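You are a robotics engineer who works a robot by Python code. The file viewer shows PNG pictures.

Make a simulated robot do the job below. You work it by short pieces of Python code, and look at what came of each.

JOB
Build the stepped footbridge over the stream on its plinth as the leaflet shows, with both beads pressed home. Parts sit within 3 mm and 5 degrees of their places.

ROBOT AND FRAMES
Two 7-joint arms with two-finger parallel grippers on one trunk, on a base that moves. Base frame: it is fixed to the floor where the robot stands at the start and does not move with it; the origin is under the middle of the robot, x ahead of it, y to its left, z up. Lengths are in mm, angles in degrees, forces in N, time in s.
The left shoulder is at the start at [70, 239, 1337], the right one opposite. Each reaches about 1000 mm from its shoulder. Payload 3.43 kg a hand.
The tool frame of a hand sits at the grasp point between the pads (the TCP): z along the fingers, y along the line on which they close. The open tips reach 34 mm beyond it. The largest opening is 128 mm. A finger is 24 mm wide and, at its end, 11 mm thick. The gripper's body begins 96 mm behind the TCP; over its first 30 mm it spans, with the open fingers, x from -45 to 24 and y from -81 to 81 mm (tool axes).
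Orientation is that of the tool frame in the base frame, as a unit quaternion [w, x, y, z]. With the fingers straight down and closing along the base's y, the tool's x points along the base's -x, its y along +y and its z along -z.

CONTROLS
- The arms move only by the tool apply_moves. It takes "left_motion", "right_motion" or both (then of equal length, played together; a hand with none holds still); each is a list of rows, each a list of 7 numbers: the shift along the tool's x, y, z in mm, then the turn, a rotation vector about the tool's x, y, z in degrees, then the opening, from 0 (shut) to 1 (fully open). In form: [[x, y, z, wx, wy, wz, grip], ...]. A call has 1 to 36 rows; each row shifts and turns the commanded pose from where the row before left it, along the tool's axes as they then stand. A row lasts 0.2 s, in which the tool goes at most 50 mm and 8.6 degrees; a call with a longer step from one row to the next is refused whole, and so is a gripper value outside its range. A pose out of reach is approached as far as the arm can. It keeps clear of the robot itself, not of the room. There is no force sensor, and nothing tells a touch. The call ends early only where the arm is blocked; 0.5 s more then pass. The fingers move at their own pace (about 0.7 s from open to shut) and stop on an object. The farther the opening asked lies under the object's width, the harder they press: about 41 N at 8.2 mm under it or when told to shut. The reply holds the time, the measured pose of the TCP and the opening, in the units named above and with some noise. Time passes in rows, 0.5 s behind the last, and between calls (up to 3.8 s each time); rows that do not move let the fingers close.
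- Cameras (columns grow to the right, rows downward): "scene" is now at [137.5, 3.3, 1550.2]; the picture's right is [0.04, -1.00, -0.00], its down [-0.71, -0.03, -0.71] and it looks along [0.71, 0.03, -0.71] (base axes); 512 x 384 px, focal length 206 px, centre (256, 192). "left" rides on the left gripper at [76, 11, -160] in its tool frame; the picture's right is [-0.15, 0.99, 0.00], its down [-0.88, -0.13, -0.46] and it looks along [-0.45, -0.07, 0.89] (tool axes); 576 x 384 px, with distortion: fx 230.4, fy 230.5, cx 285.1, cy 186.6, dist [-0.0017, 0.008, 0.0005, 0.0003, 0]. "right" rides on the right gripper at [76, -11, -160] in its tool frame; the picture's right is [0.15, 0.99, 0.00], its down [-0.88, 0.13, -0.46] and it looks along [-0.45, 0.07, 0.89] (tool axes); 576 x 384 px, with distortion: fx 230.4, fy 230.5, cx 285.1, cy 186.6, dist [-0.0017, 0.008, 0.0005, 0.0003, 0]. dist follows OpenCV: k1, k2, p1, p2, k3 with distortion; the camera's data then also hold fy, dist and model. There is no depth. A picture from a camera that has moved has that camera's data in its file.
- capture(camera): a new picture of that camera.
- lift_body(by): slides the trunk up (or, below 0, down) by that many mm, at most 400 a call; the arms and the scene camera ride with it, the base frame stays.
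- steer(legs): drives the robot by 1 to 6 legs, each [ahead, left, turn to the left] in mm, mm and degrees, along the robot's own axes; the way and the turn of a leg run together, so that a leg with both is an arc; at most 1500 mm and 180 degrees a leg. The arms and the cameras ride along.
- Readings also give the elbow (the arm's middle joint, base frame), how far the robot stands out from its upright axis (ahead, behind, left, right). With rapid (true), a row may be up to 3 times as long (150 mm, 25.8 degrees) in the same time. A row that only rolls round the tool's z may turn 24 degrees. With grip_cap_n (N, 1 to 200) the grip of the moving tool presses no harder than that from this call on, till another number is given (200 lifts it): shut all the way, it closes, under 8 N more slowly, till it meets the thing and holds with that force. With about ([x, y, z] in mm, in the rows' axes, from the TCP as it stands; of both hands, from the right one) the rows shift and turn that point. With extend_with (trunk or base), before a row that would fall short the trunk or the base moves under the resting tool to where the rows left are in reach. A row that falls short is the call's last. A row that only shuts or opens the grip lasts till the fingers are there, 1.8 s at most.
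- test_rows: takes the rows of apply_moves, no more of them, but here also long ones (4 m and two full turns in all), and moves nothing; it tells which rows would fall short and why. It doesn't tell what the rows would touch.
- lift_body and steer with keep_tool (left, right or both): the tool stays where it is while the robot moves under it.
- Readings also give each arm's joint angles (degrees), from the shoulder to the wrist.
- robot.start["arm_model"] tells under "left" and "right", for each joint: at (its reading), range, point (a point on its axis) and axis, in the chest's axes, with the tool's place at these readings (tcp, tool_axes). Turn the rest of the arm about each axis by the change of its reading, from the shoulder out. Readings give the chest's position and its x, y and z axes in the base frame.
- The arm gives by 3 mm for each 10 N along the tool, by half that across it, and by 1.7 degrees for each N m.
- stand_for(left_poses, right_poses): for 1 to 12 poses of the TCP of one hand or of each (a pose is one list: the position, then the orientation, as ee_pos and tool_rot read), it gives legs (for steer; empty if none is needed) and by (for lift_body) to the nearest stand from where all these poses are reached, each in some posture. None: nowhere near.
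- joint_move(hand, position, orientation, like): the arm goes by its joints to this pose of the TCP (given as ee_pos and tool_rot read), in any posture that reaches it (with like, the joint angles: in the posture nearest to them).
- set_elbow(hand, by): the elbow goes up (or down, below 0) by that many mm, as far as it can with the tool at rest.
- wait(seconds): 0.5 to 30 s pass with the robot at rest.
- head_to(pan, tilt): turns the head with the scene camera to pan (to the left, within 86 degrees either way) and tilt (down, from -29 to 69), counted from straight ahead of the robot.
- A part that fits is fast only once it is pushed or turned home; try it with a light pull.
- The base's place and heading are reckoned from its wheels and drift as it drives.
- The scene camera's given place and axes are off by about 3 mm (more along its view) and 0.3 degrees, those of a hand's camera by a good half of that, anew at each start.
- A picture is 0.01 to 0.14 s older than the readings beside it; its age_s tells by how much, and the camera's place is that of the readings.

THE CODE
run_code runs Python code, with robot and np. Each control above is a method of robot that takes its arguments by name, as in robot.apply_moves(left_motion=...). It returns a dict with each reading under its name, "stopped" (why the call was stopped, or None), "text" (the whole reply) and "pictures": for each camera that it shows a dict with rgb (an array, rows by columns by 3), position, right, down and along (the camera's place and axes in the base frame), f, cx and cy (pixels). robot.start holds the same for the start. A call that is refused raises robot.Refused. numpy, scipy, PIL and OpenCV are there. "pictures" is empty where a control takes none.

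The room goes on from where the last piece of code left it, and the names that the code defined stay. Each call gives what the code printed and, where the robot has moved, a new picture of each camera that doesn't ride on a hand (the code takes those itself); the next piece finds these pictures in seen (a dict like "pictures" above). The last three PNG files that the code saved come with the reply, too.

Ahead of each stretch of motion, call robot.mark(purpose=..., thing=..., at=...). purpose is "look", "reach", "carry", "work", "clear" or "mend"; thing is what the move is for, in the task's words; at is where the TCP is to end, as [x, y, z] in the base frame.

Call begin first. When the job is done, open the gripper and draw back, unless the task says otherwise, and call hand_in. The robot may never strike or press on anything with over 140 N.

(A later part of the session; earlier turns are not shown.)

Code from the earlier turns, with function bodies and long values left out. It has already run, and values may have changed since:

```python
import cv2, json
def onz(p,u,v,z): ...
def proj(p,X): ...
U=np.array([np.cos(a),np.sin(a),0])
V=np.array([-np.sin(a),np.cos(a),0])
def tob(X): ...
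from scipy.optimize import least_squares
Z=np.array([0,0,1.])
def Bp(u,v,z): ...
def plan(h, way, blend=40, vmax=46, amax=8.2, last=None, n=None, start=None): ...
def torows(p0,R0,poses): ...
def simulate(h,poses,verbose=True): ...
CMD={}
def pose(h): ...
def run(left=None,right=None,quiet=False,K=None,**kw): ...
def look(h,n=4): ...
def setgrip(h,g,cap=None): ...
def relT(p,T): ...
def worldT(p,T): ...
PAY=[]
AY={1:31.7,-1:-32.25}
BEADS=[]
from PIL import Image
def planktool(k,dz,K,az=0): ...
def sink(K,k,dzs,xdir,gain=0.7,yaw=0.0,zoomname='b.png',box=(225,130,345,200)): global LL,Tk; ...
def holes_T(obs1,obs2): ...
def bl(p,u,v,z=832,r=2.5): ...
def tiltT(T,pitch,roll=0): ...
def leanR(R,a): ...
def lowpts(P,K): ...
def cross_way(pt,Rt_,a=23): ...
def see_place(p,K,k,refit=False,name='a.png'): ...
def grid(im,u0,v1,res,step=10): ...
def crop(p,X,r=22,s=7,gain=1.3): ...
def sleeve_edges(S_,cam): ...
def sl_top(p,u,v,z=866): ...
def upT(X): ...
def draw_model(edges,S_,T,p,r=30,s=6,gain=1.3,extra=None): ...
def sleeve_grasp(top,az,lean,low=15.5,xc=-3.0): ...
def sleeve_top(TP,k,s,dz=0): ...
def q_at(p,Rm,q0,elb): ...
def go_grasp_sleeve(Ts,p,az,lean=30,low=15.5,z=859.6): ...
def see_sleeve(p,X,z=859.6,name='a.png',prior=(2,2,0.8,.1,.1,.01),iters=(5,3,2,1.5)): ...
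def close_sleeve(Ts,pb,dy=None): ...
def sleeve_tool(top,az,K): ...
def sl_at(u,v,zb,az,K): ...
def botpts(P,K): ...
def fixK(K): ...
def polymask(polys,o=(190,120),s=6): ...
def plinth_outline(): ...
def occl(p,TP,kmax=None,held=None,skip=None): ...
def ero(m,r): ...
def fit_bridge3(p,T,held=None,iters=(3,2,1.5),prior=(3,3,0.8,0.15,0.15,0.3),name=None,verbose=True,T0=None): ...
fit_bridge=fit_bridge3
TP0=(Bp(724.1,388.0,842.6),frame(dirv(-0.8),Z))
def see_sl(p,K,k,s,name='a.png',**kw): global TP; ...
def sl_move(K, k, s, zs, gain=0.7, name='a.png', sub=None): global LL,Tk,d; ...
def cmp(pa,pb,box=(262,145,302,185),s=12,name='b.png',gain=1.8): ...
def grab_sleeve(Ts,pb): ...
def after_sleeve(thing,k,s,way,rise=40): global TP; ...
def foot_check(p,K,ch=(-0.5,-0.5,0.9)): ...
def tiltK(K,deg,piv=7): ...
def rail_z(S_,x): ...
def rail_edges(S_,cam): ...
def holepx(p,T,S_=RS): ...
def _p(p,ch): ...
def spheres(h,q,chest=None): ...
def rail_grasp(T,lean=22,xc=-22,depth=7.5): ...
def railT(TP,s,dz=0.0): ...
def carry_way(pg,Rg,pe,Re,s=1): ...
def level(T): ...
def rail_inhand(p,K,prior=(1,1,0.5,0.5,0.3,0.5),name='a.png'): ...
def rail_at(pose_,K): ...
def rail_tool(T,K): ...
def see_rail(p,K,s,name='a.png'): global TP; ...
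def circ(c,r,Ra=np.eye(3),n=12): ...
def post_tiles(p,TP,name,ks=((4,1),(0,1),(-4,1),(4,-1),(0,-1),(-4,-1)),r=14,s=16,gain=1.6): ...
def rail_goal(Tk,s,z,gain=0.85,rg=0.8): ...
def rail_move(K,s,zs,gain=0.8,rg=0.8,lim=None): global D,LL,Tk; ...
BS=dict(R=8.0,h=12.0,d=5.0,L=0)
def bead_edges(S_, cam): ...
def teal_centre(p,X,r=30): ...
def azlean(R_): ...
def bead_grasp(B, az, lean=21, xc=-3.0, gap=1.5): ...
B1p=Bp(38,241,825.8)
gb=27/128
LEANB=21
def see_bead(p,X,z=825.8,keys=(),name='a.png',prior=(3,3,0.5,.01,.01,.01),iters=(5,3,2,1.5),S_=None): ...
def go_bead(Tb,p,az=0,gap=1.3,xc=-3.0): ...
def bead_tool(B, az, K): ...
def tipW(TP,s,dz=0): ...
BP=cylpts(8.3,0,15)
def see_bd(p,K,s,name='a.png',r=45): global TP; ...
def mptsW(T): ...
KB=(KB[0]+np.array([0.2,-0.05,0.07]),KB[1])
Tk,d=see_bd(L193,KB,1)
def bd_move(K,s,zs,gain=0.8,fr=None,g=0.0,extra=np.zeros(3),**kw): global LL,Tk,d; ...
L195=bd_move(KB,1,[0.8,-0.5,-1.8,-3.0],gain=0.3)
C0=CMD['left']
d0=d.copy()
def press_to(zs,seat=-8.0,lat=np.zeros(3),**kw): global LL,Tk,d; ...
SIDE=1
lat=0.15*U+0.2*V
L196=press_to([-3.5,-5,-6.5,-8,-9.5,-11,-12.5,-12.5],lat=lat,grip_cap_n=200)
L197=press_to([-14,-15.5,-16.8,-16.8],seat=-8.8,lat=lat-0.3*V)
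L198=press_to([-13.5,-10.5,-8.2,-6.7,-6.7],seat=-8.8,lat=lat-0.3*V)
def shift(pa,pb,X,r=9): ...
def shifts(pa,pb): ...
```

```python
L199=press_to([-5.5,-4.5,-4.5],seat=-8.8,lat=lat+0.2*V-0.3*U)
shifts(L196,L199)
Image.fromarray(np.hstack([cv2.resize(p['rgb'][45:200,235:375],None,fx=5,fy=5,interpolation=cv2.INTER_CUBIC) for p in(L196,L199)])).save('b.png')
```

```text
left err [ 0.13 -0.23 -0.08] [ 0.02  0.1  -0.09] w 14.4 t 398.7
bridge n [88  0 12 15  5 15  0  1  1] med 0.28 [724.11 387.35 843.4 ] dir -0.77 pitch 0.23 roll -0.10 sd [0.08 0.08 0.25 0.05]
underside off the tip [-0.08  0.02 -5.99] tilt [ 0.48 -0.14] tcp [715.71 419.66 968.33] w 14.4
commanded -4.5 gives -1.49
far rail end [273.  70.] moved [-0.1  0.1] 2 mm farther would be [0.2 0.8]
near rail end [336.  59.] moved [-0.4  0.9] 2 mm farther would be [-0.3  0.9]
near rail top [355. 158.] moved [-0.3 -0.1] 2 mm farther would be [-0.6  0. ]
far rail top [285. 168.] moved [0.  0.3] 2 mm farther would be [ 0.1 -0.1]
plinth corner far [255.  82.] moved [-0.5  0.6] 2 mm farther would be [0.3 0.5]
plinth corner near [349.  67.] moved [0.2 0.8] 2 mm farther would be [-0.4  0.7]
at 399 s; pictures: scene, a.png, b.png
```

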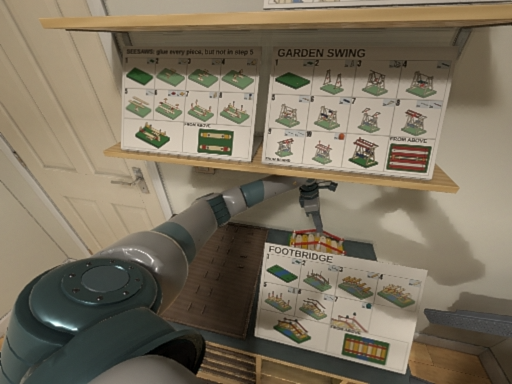

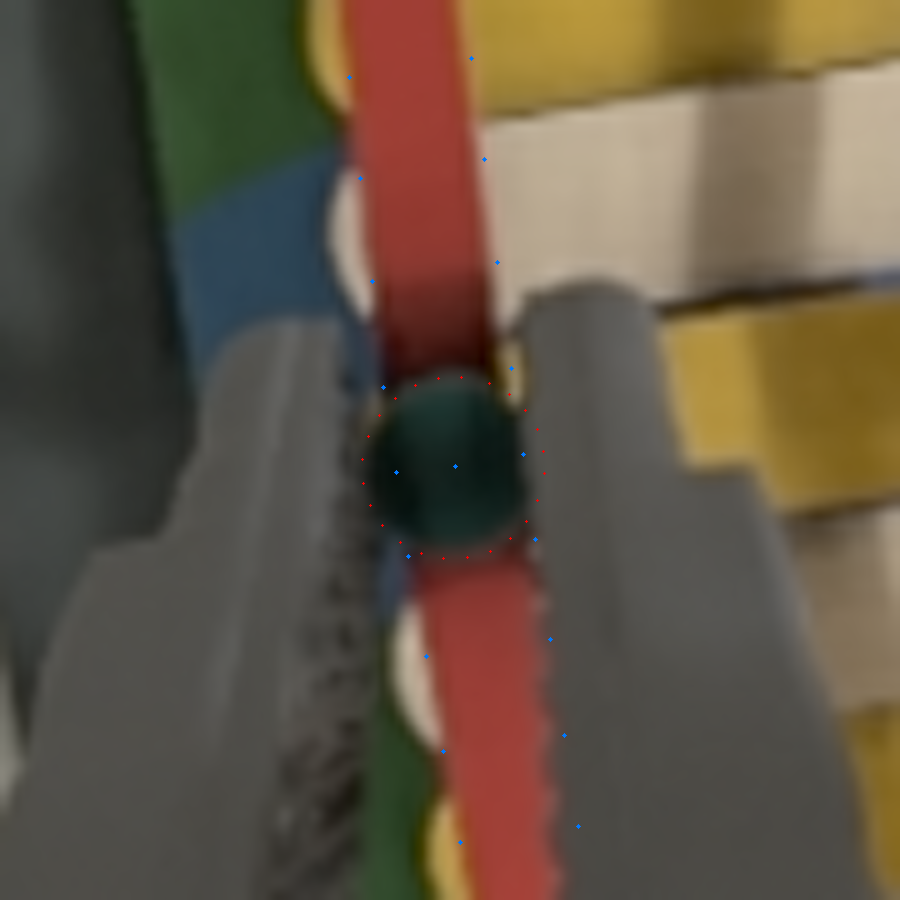

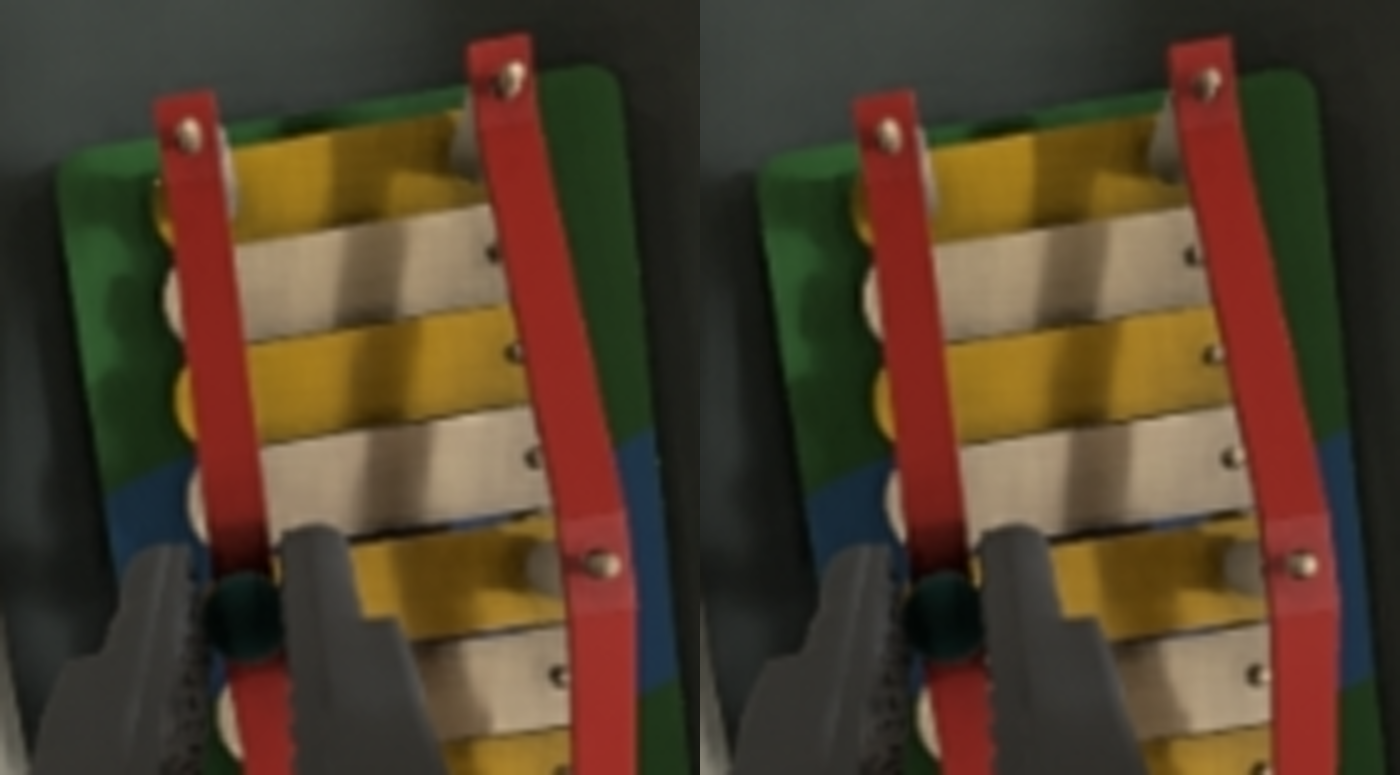

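```python
robot.mark(purpose='work',thing='teal bead (seat again)',at=list(map(float,bead_tool(tipW(TP0,1,-8.5),-0.8,KB)[0])))
L200=press_to([-6.5,-8.5,-10.5,-12,-12],seat=-8.8,lat=lat+0.0*V-0.2*U)
shifts(L196,L200)
```

```text
left err [-0.67  0.54  3.22] [ 0.09 -0.05 -0.14] w 14.4 t 399.8
bridge n [88  0 12 15  5 15  0  1  1] med 0.28 [723.68 387.81 842.18] dir -0.87 pitch 0.12 roll -0.11 sd [0.08 0.08 0.25 0.05]
underside off the tip [ 0.09  0.16 -8.94] tilt [ 0.22 -0.23] tcp [715.58 420.24 964.14] w 14.4
commanded -12 gives 3.06
far rail end [273.  70.] moved [-0.   0.3] 2 mm farther would be [0.2 0.8]
near rail end [336.  59.] moved [0.1 0.5] 2 mm farther would be [-0.3  0.9]
near rail top [355. 158.] moved [0.2 0.4] 2 mm farther would be [-0.6  0. ]
far rail top [285. 168.] moved [0.  0.3] 2 mm farther would be [ 0.1 -0.1]
plinth corner far [255.  82.] moved [-0.1  0.3] 2 mm farther would be [0.3 0.5]
plinth corner near [349.  67.] moved [0.1 0.2] 2 mm farther would be [-0.4  0.7]
at 400 s; pictures: scene, a.png
```

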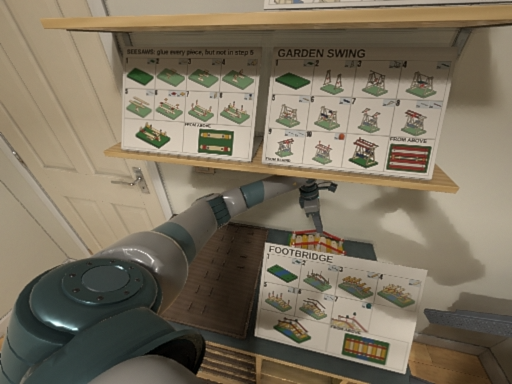

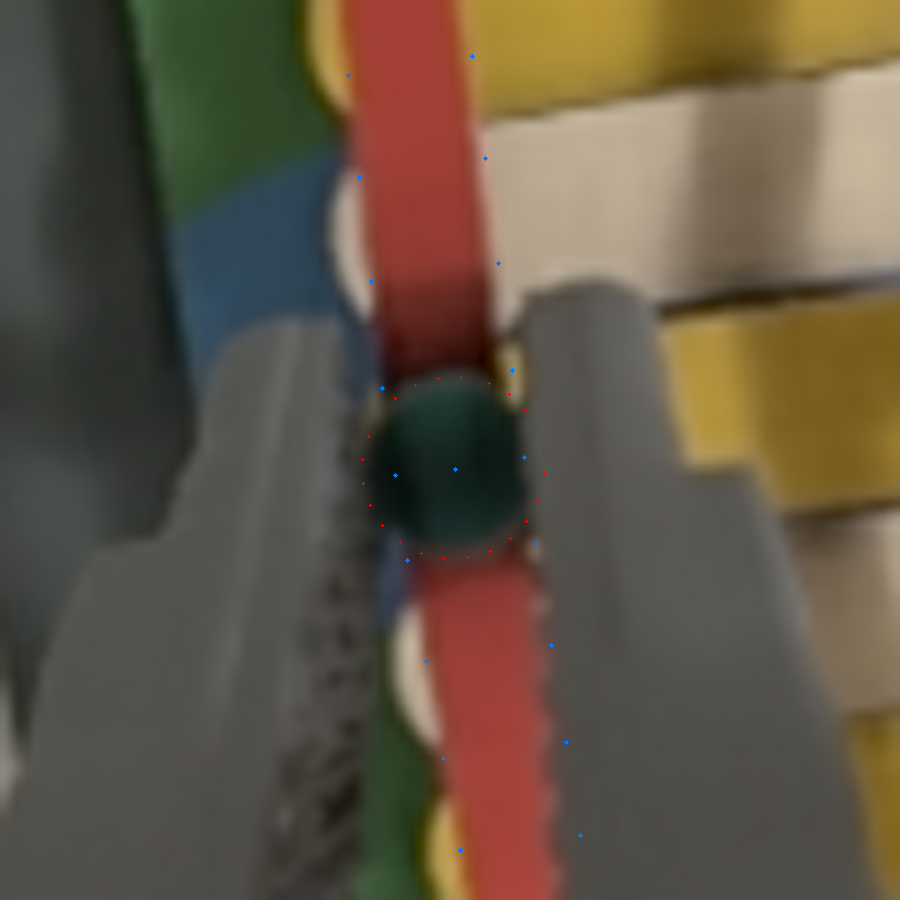

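```python
p0,R0=C0; ps=p0+lat+(-8.6-d0[2])*Z
P0=[(ps,R0,0.0),(ps,R0,gb),(ps,R0,gb),(ps+7*Z-5*U,R0,gb),(ps+10*Z-25*U,R0,gb),(ps+10*Z-55*U-8*V,R0,gb)]
simulate('left',P0)
robot.mark(purpose='clear',thing='teal bead',at=list(map(float,P0[-1][0])))
run(left=P0,quiet=True,K=0); BEADS.append(1)
L201=look('left',6)
TP=fit_bridge(L201,TP0)
Tb=(tipW(TP,1,-8),TP[1])
Image.fromarray(draw_model(bead_edges,BS,Tb,L201,r=30,s=14,gain=1.5,extra=mptsW(railT(TP,1,-0.5)))).save('a.png')
Image.fromarray(cv2.resize(L201['rgb'][:270,160:460],None,fx=4,fy=4,interpolation=cv2.INTER_CUBIC)).save('b.png')
```

```text
left 6 rows; end q [  51.   44.  -45.   85. -107.   84.  -33.] elbow [ 309.  208. 1149.] {'shelf': (11, 'wrist', 4), 'leaf': (116, 'fore', 0), 'wall': (12, 'body', 0), 'glue': (157, 'finger', 0), 'bench': (176, 'body', 0)}
left err [1.93 0.15 0.7 ] [ 0.1  -0.15 -0.15] w 27.1 t 401.8
bridge n [110   3  12  13   2  25] med 0.26 [725.67 387.17 842.44] dir -0.85 pitch 0.20 roll -0.12 sd [0.08 0.07 0.18 0.04]
at 402 s; pictures: scene, a.png, b.png
```

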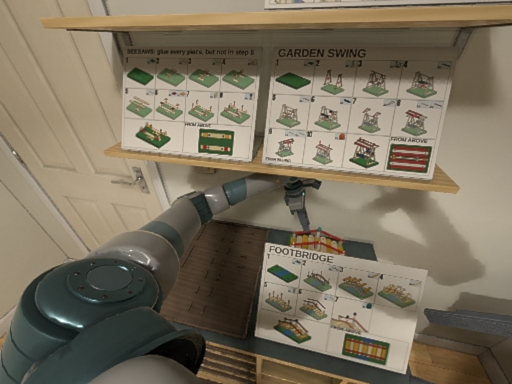

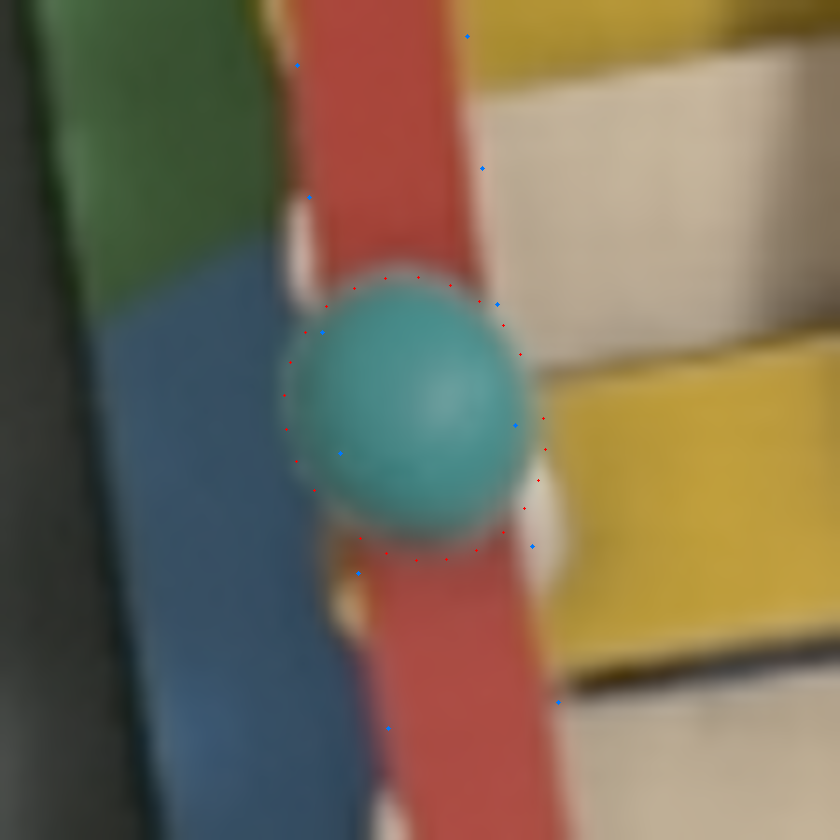

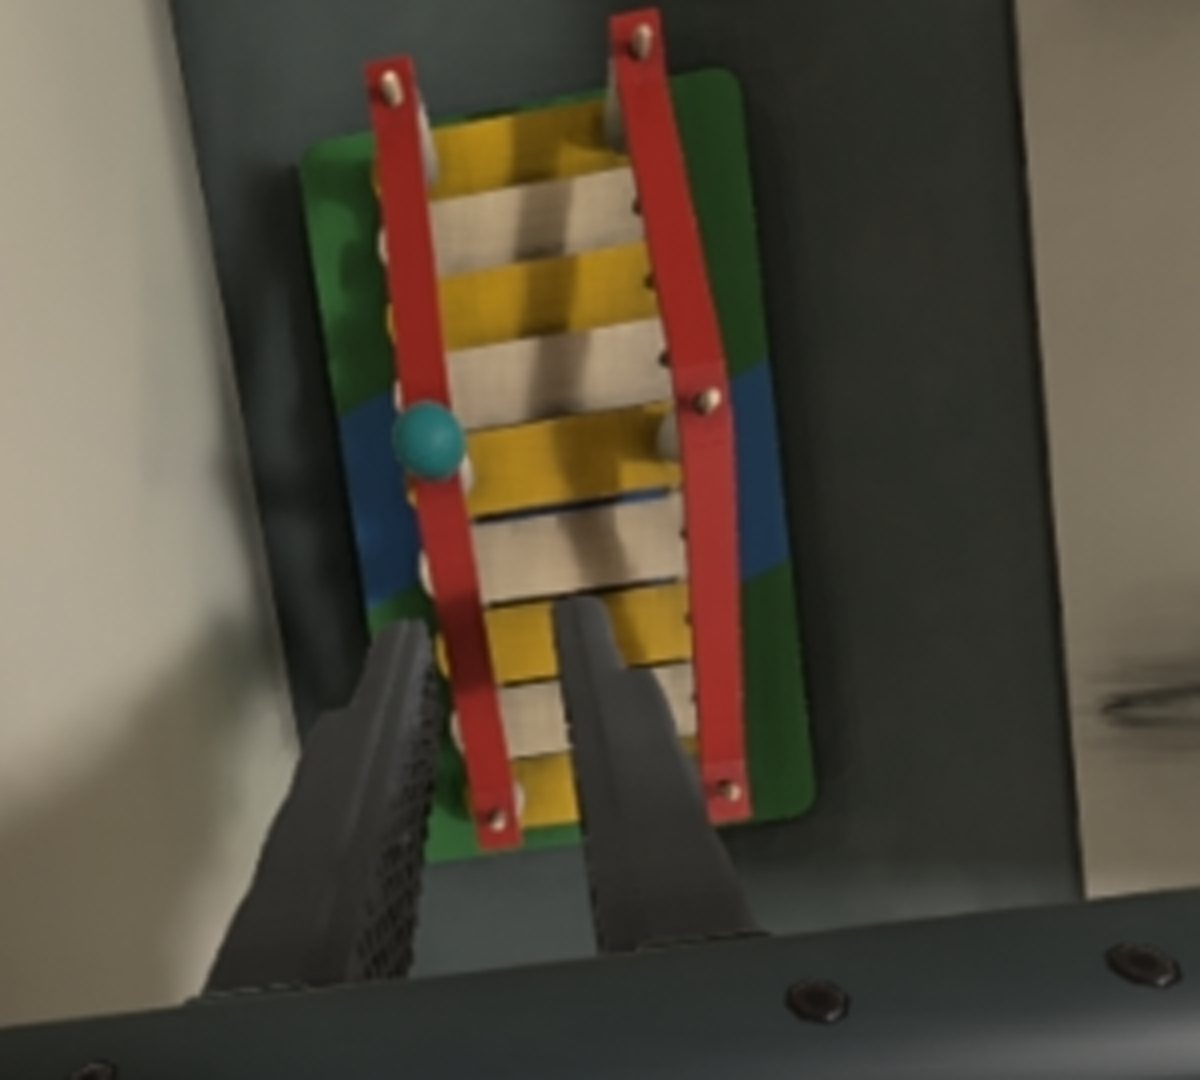

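```python
pg,Rg=bead_grasp(B1p,0,LEANB,-4.0); print(tob(pg))
P=plan('left',[(Bp(560,380,960),Rg,gb),(Bp(450,332,938),Rg,gb),(Bp(230,272,905),Rg,gb),(pg+32*Z,Rg,gb)],blend=50,last=10)
q,w=simulate('left',P)
print(robot.test_rows(left_motion=torows(*pose('left'),P+[(pg,Rg,gb)]))['text'][:300])
assert min(v[0] for v in w.values())>=10
robot.mark(purpose='reach',thing='teal bead',at=list(map(float,pg)))
run(left=P+[P[-1]])
L202=look('left',6)
c,n=teal_centre(L202,B1p) if False else (None,None)
im=L202['rgbf']@np.array((-1,0.5,0.5)); a=proj(L202,B1p[None])[0]; x0,y0=int(a[0])-25,int(a[1])-25
ys,xs=np.nonzero(im[y0:y0+50,x0:x0+50]>14); X=onz(L202,xs.mean()+x0,ys.mean()+y0,836)-10.2*Z; print(len(xs),tob(X))
Tb=see_bead(L202,X,iters=(3,2,1.5))
Image.fromarray(cv2.resize(L202['rgb'],None,fx=2,fy=2,interpolation=cv2.INTER_CUBIC)).save('b.png')
```

```text
[ 29.5 241.  863.3]
left 17 rows; end q [  23.  100.  -88.   73.  -19.   47. -130.] elbow [  38.   39. 1375.] {'shelf': (16, 'wrist', 0), 'leaf': (109, 'finger', 4), 'wall': (25, 'body', 0), 'glue': (221, 'finger', 0), 'bench': (108, 'body', 13)}
every row is in reach
left err [-0.46  0.17  0.75] [-0.29  0.07  0.1 ] w 27.1 t 406.2
left tcp [ 29.3 241.1 895.8] tips [ 41.4 241.  864. ] w 27.1 q [  16.  100.  -82.   73.  -16.   47. -131.] elbow [  42.   44. 1377.] {'shelf': (73, 'fore'), 'leaf': (390, 'upper'), 'wall': (192, 'body'), 'glue': (712, 'upper'), 'bench': (111, 'body')}
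176 [ 36.  238.  825.8]
fit n [24] med 0.19 sd [0.12 0.1  0.55 0.01 0.01 0.01]
[ 35.81 238.56 825.58] in tool [-18.92   2.26  68.27]
at 406 s; pictures: scene, a.png, b.png
```

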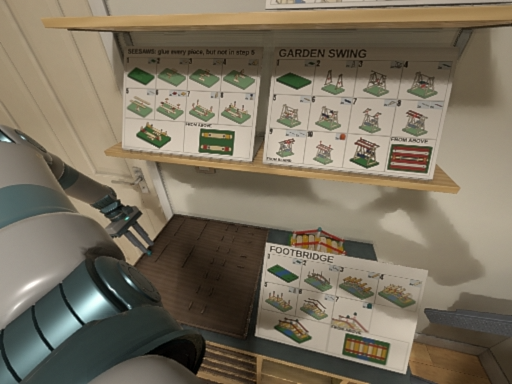

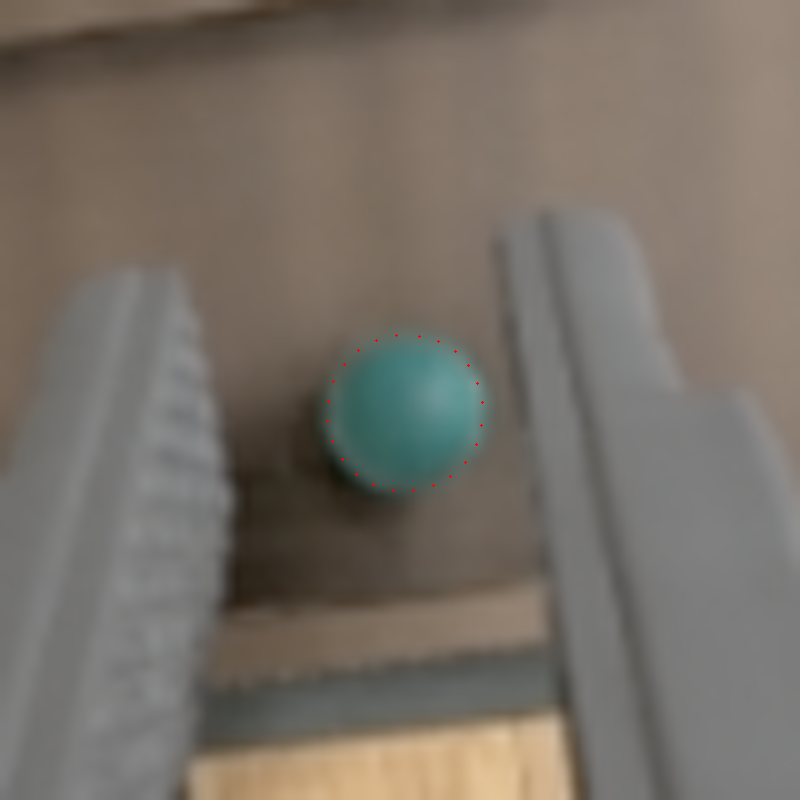

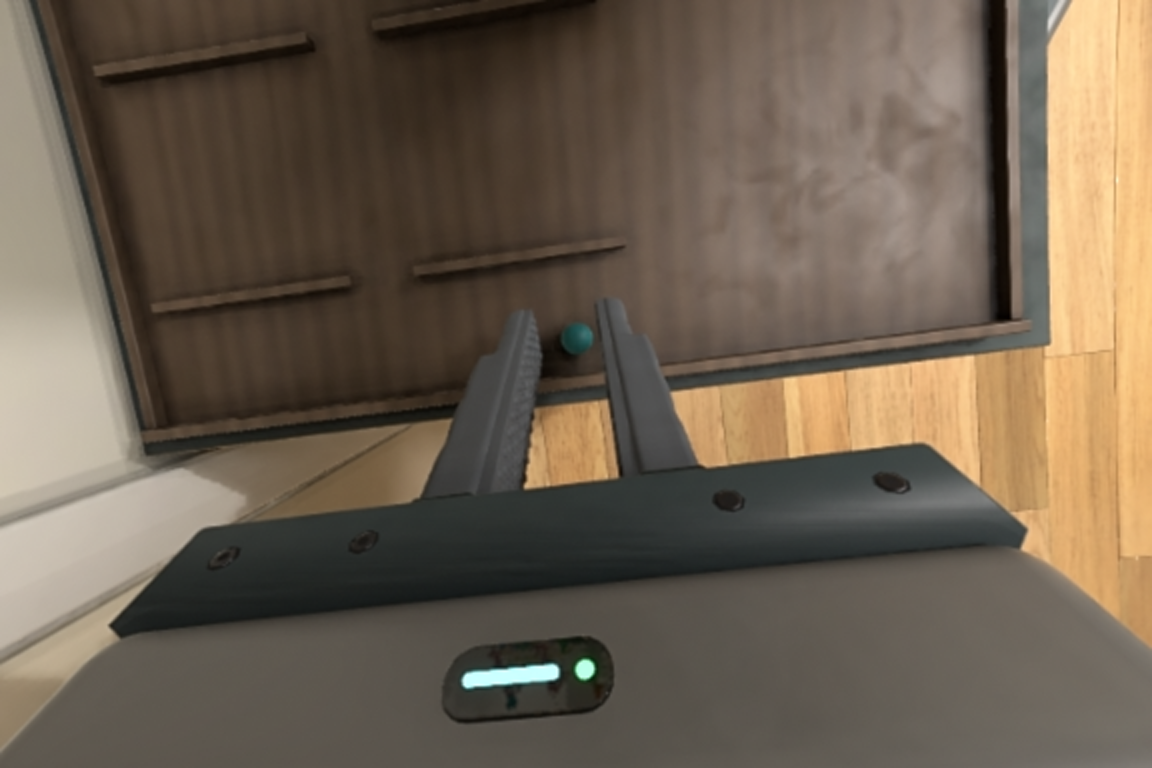

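```python
L203=go_bead(Tb,L202,gap=1.0,xc=-4.8)
Tb2=see_bead(L203,Tb[0],prior=(3,3,0.2,.01,.01,.01))
Kb=relT(L203,Tb2)
```

```text
goal [ 28.1 238.6 862.8]
left err [ 0.99 -0.11 -0.12] [0.01 0.13 0.16] w 27.1 t 407.4
lowest corner [ 30.2 238.5 826.4] tcp [ 29.3 238.4 862.4]
fit n [23] med 0.49 sd [0.11 0.12 0.21 0.01 0.01 0.01]
[ 35.57 237.8  825.52] in tool [-7.29  0.67 36.71]
at 407 s; pictures: scene, a.png
```

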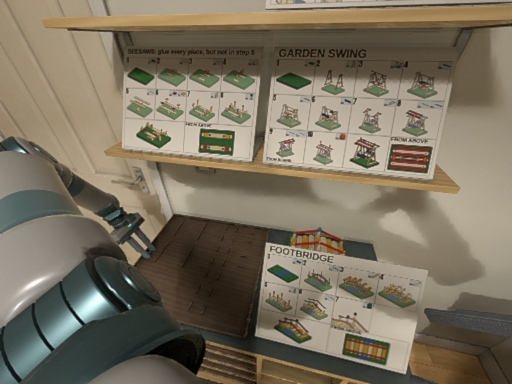

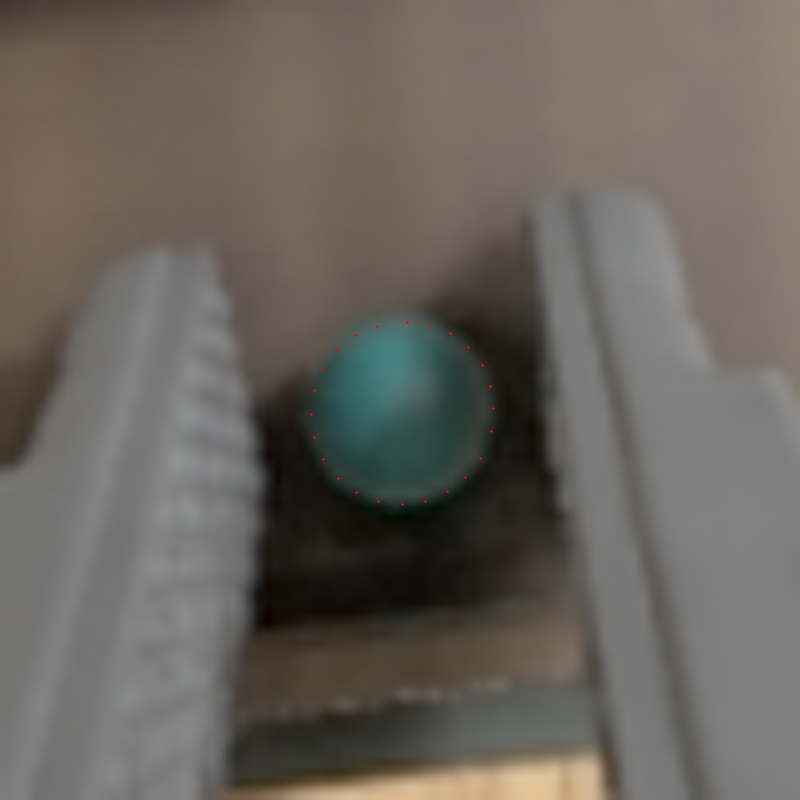

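```python
setgrip('left',0.0,22)
L204=look('left',6)
Tb4=see_bead(L204,worldT(L204,Kb)[0],prior=(3,3,0.1,.01,.01,.01),name='b.png',iters=(3,2,1.5))
K4=relT(L204,Tb4)
KB=(np.array([0.5*(Kb[0][0]+K4[0][0])+0.2,0.15,36.85]),K4[1]); print(KB[0])
pe,Re=bead_tool(tipW(TP0,-1,5)-15*U,-0.8,KB); print(tob(pe),azlean(Re))
p0,R0=CMD['left']; PAY[:]=[]
P=plan('left',[(p0+30*Z+6*U,R0,0),(Bp(230,275,908),R0,0),(Bp(450,330,942),Re,0),(Bp(590,355,972),Re,0),(pe,Re,0)],blend=40,last=8)
q,w=simulate('left',P); print([tob(p[0]).round() for p in P])
```

```text
left err [1.25 0.37 0.25] [-0.21 -0.08  0.02] w 14.6 t 408.4
fit n [12] med 0.49 sd [0.11 0.33 0.1  0.01 0.01 0.01]
[ 36.1  238.01 825.92] in tool [-7.16  0.78 36.77] 
[-7.   0.1 36.9]
[701.9 355.9 978.5] (np.float64(-0.8), np.float64(21.1))
left 19 rows; end q [  50.   42.  -48.   94. -110.   84.  -22.] elbow [ 318.  205. 1138.] {'shelf': (12, 'wrist', 18), 'leaf': (92, 'body', 12), 'wall': (75, 'body', 15), 'glue': (157, 'finger', 18), 'bench': (96, 'body', 0)}
[array([ 33., 239., 881.]), array([ 66., 244., 895.]), array([109., 252., 898.]), array([152., 261., 902.]), array([196., 269., 905.]), array([238., 278., 910.]), array([281., 288., 916.]), array([323., 298., 922.]), array([366., 309., 929.]), array([408., 319., 935.]), array([450., 329., 943.]), array([493., 338., 951.]), array([535., 345., 960.]), array([578., 352., 969.]), array([622., 355., 974.]), array([659., 356., 976.]), array([681., 356., 977.]), array([694., 356., 978.]), array([702., 356., 979.])]
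at 408 s; pictures: scene, b.png
```

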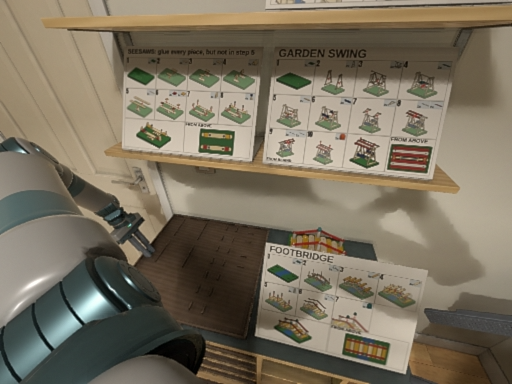

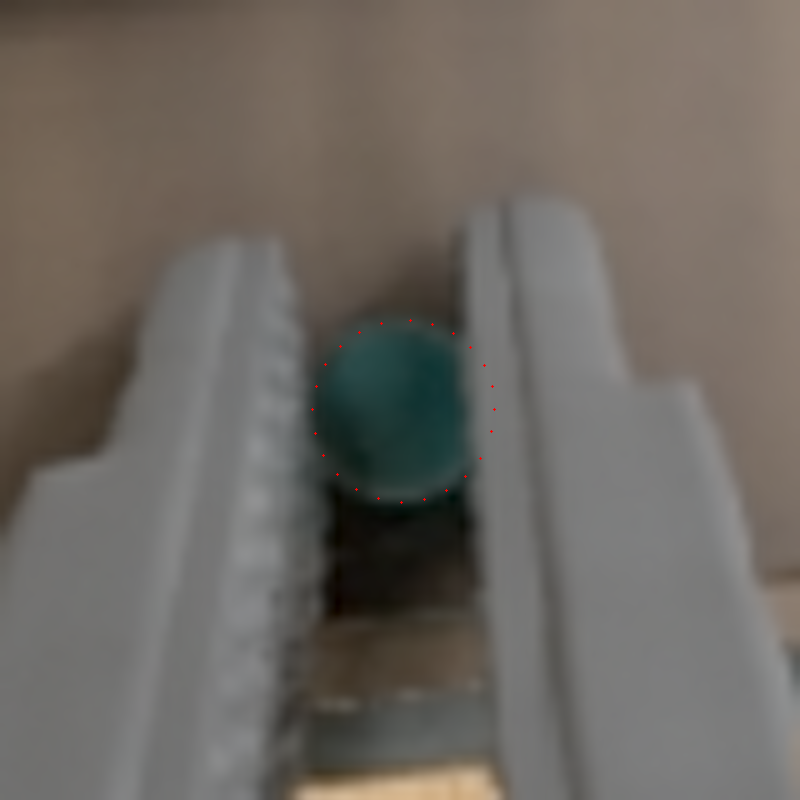

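```python
robot.mark(purpose='carry',thing='teal bead',at=list(map(float,bead_tool(tipW(TP0,-1,-8),-0.8,KB)[0])))
run(left=P+[P[-1]])
L205=look('left',6)
TP=TP0; SIDE=-1; Tk,d=see_bd(L205,KB,-1)
post_tiles(L205,TP,'c.png')
Image.fromarray(cv2.resize(L205['rgb'][:270,130:430],None,fx=4,fy=4,interpolation=cv2.INTER_CUBIC)).save('b.png')
```

```text
left err [ 1.04 -1.71  0.21] [-0.14 -0.04 -0.07] w 14.6 t 413.2
left tcp [702.6 354.9 978.6] tips [714.8 354.6 946.9] w 14.6 q [  48.   41.  -44.   95. -112.   86.  -23.] elbow [ 322.  201. 1127.] {'shelf': (12, 'wrist'), 'leaf': (97, 'body'), 'wall': (78, 'body'), 'glue': (155, 'finger'), 'bench': (187, 'body')}
bridge n [77  0 18 19  0 15  0  4  6] med 0.32 [724.03 388.11 842.74] dir -0.83 pitch 0.19 roll -0.14 sd [0.11 0.09 0.3  0.06]
underside off the tip [-13.5   -2.37   5.04] tilt [ 0.15 -0.01] tcp [702.97 354.19 978.72] w 14.6
at 413 s; pictures: scene, a.png, c.png, b.png
```

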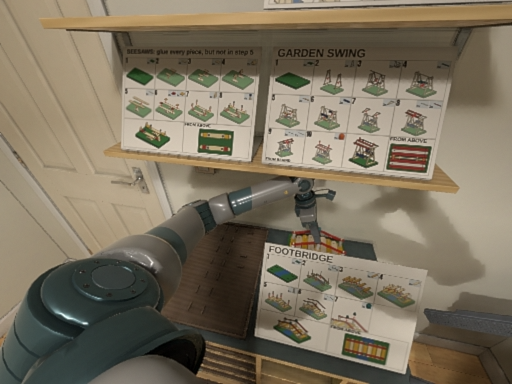

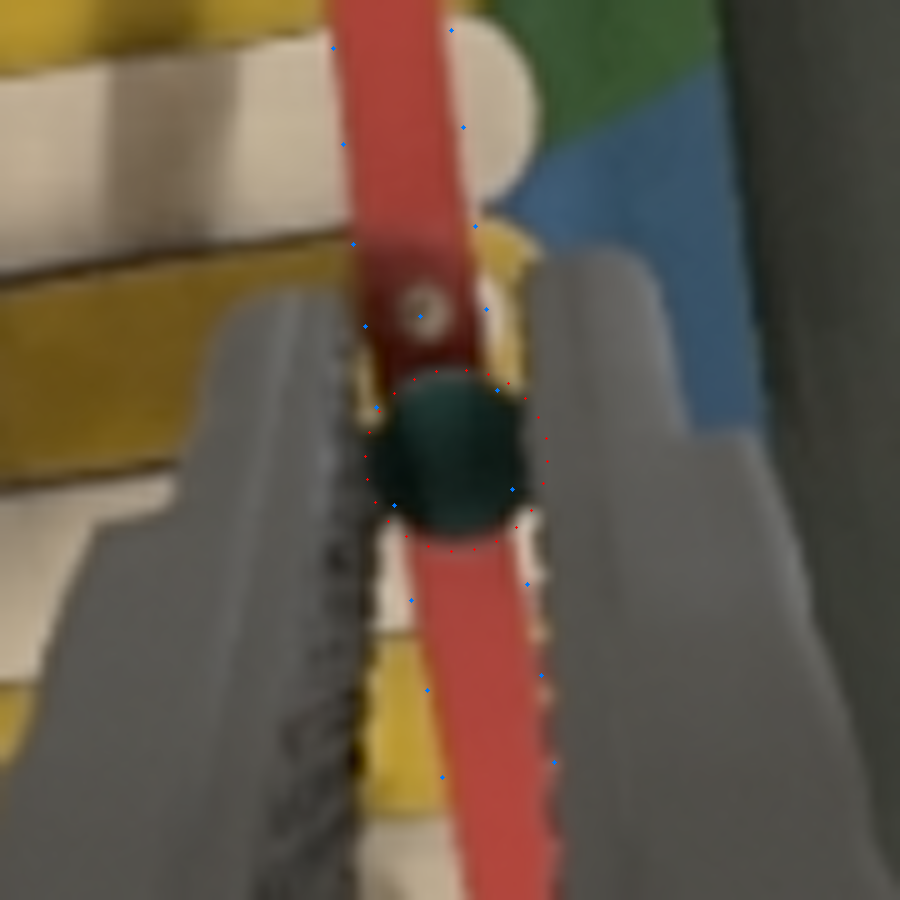

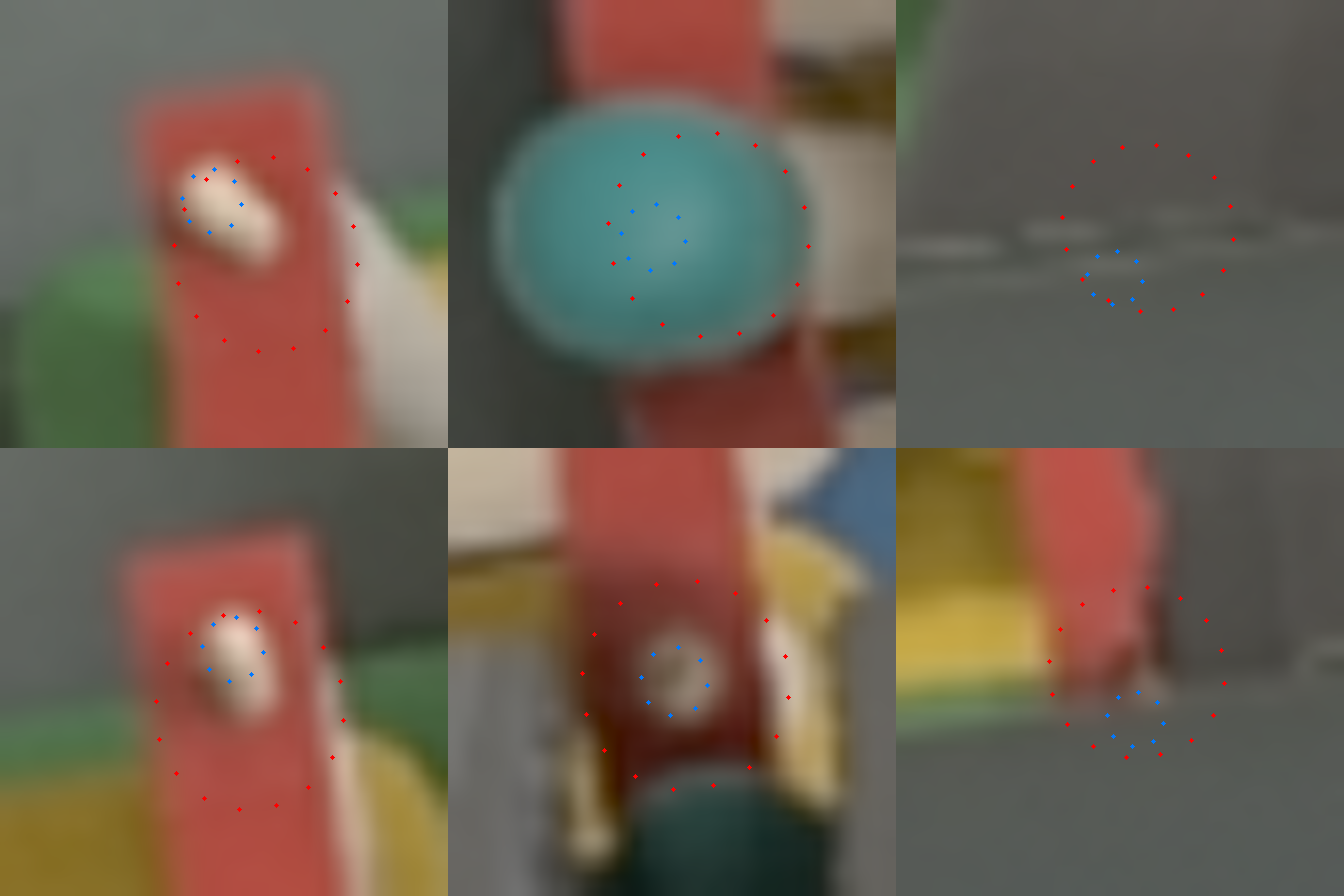

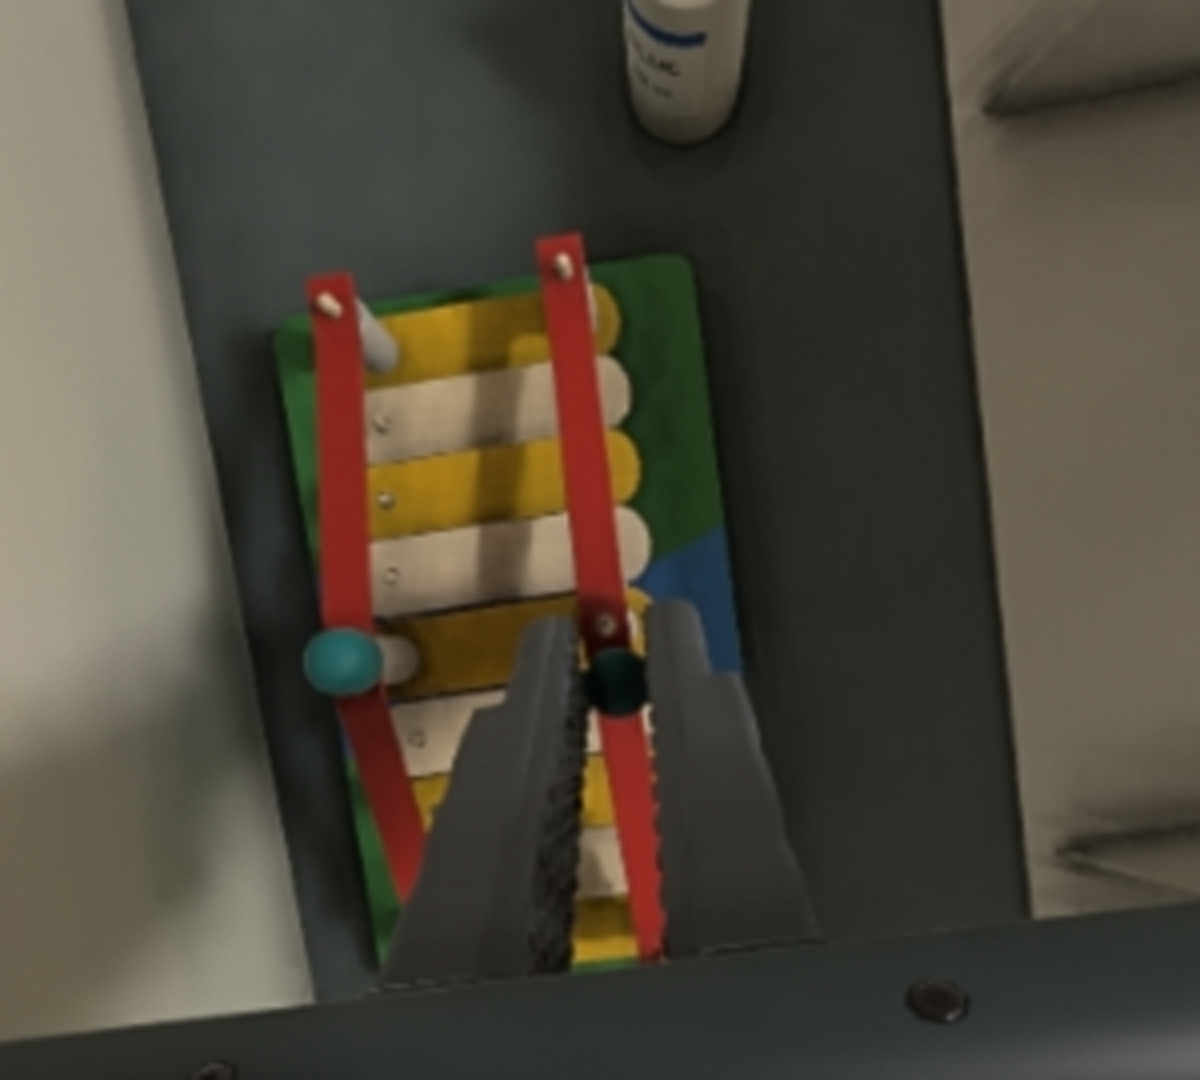

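```python
L206=bd_move(KB,-1,[4.6,3.6,2.4,1.6,1.5],gain=0.98,fr=[0.4,0.75,0.95,1,1])
```

```text
left err [-0.54  0.18  0.63] [-0.05  0.01 -0.03] w 14.6 t 414.7
bridge n [70  0 18 18  2  6  0  5  4] med 0.35 [723.88 387.8  843.01] dir -0.82 pitch 0.16 roll -0.10 sd [0.11 0.1  0.3  0.07]
underside off the tip [-1.18  1.2   1.75] tilt [0.14 0.03] tcp [715.28 357.19 975.73] w 14.6
at 415 s; pictures: scene, a.png
```

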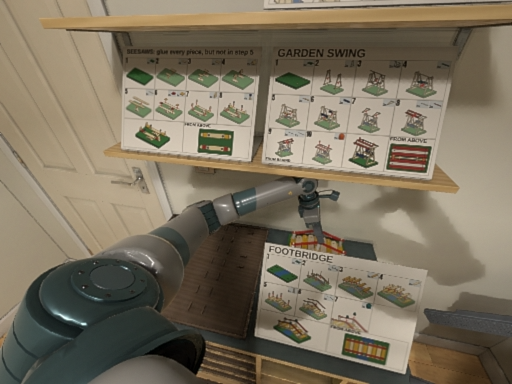

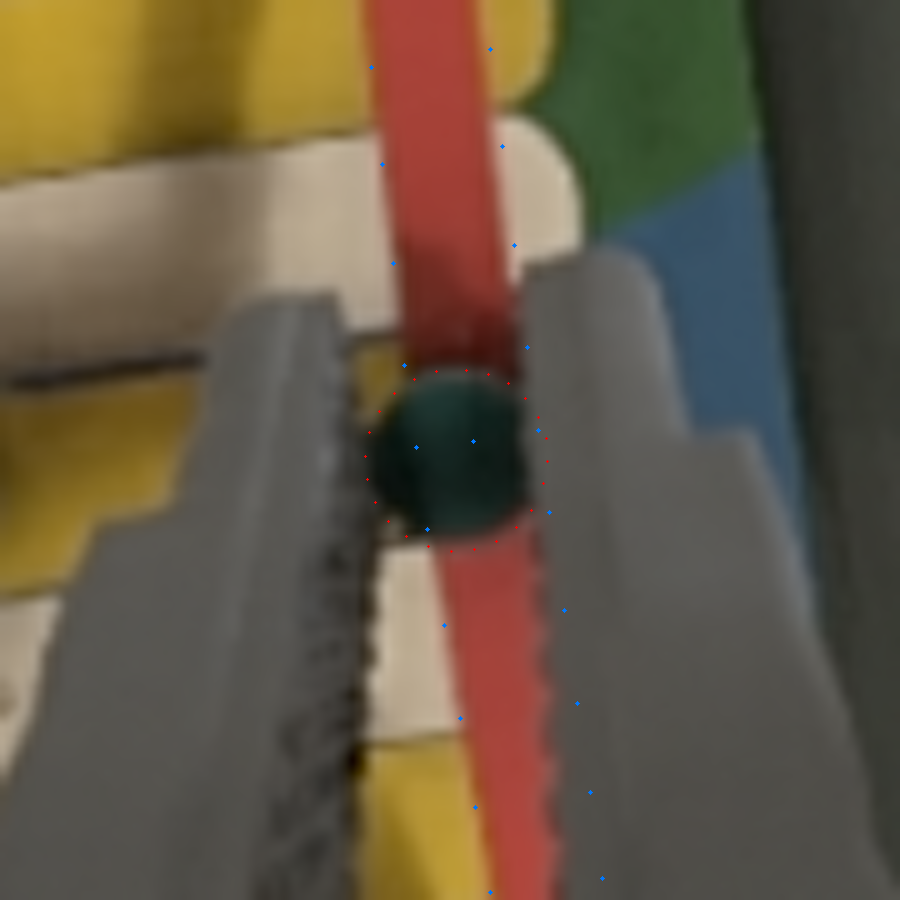

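```python
L207=bd_move(KB,-1,[1.4,0.9],gain=0.8)
```

```text
left err [-0.35  0.61  0.82] [-0.04  0.02 -0.07] w 14.6 t 415.3
bridge n [67  0 18 20  2  6  0  5  4] med 0.35 [724.51 387.88 842.77] dir -0.85 pitch 0.16 roll -0.14 sd [0.11 0.1  0.31 0.07]
underside off the tip [-0.67  0.52  1.32] tilt [ 0.15 -0.01] tcp [716.4  356.64 975.07] w 14.6
at 415 s; pictures: scene, a.png
```

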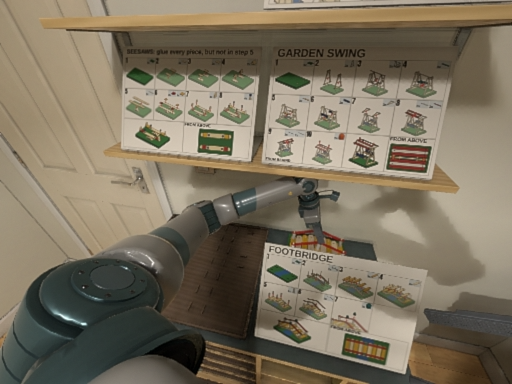

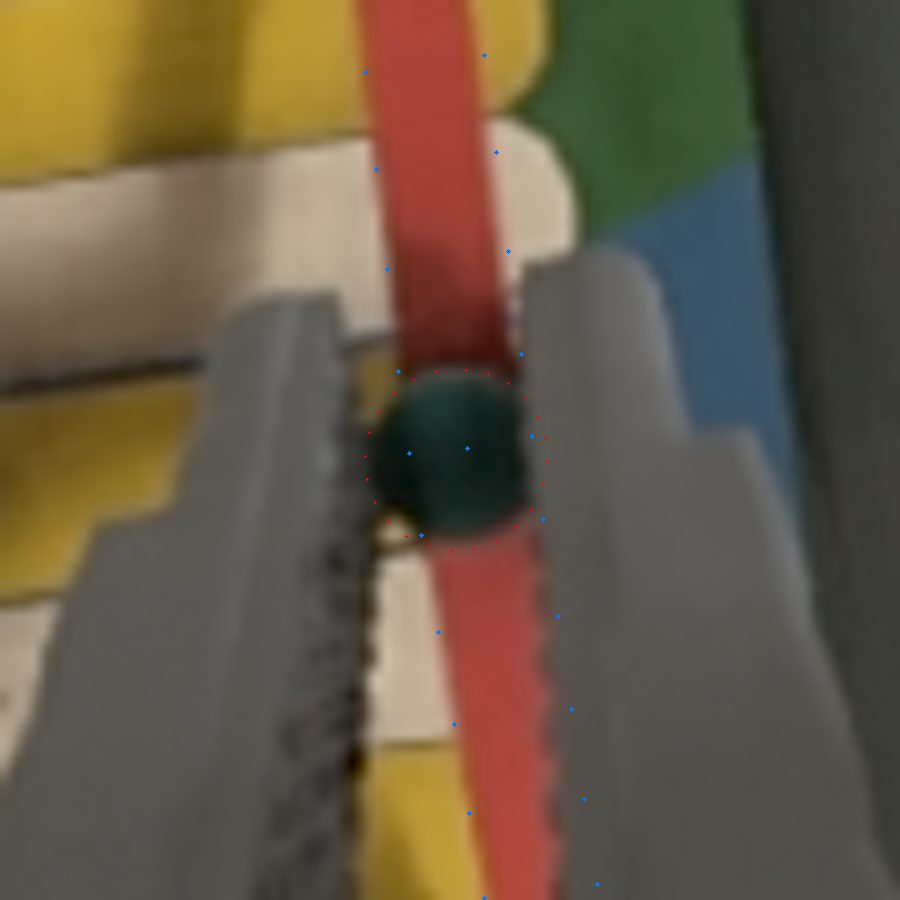

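```python
L208=bd_move(KB,-1,[0.8,-0.4,-1.7,-3.0],gain=0.75)
Image.fromarray(np.hstack([crop(p,worldT(p,KB)[0],22,14,1.6)[0] for p in(L207,L208)])).save('b.png')
```

```text
left err [-0.18  0.51  0.02] [-0.05 -0.02 -0.07] w 14.6 t 416.5
bridge n [66  0 17 19  2  6  0  5  4] med 0.39 [724.5  387.34 842.12] dir -0.84 pitch 0.14 roll -0.16 sd [0.1  0.11 0.31 0.08]
underside off the tip [-0.02  0.55 -3.17] tilt [ 0.09 -0.03] tcp [717.06 356.14 969.95] w 14.6
at 417 s; pictures: scene, a.png, b.png
```

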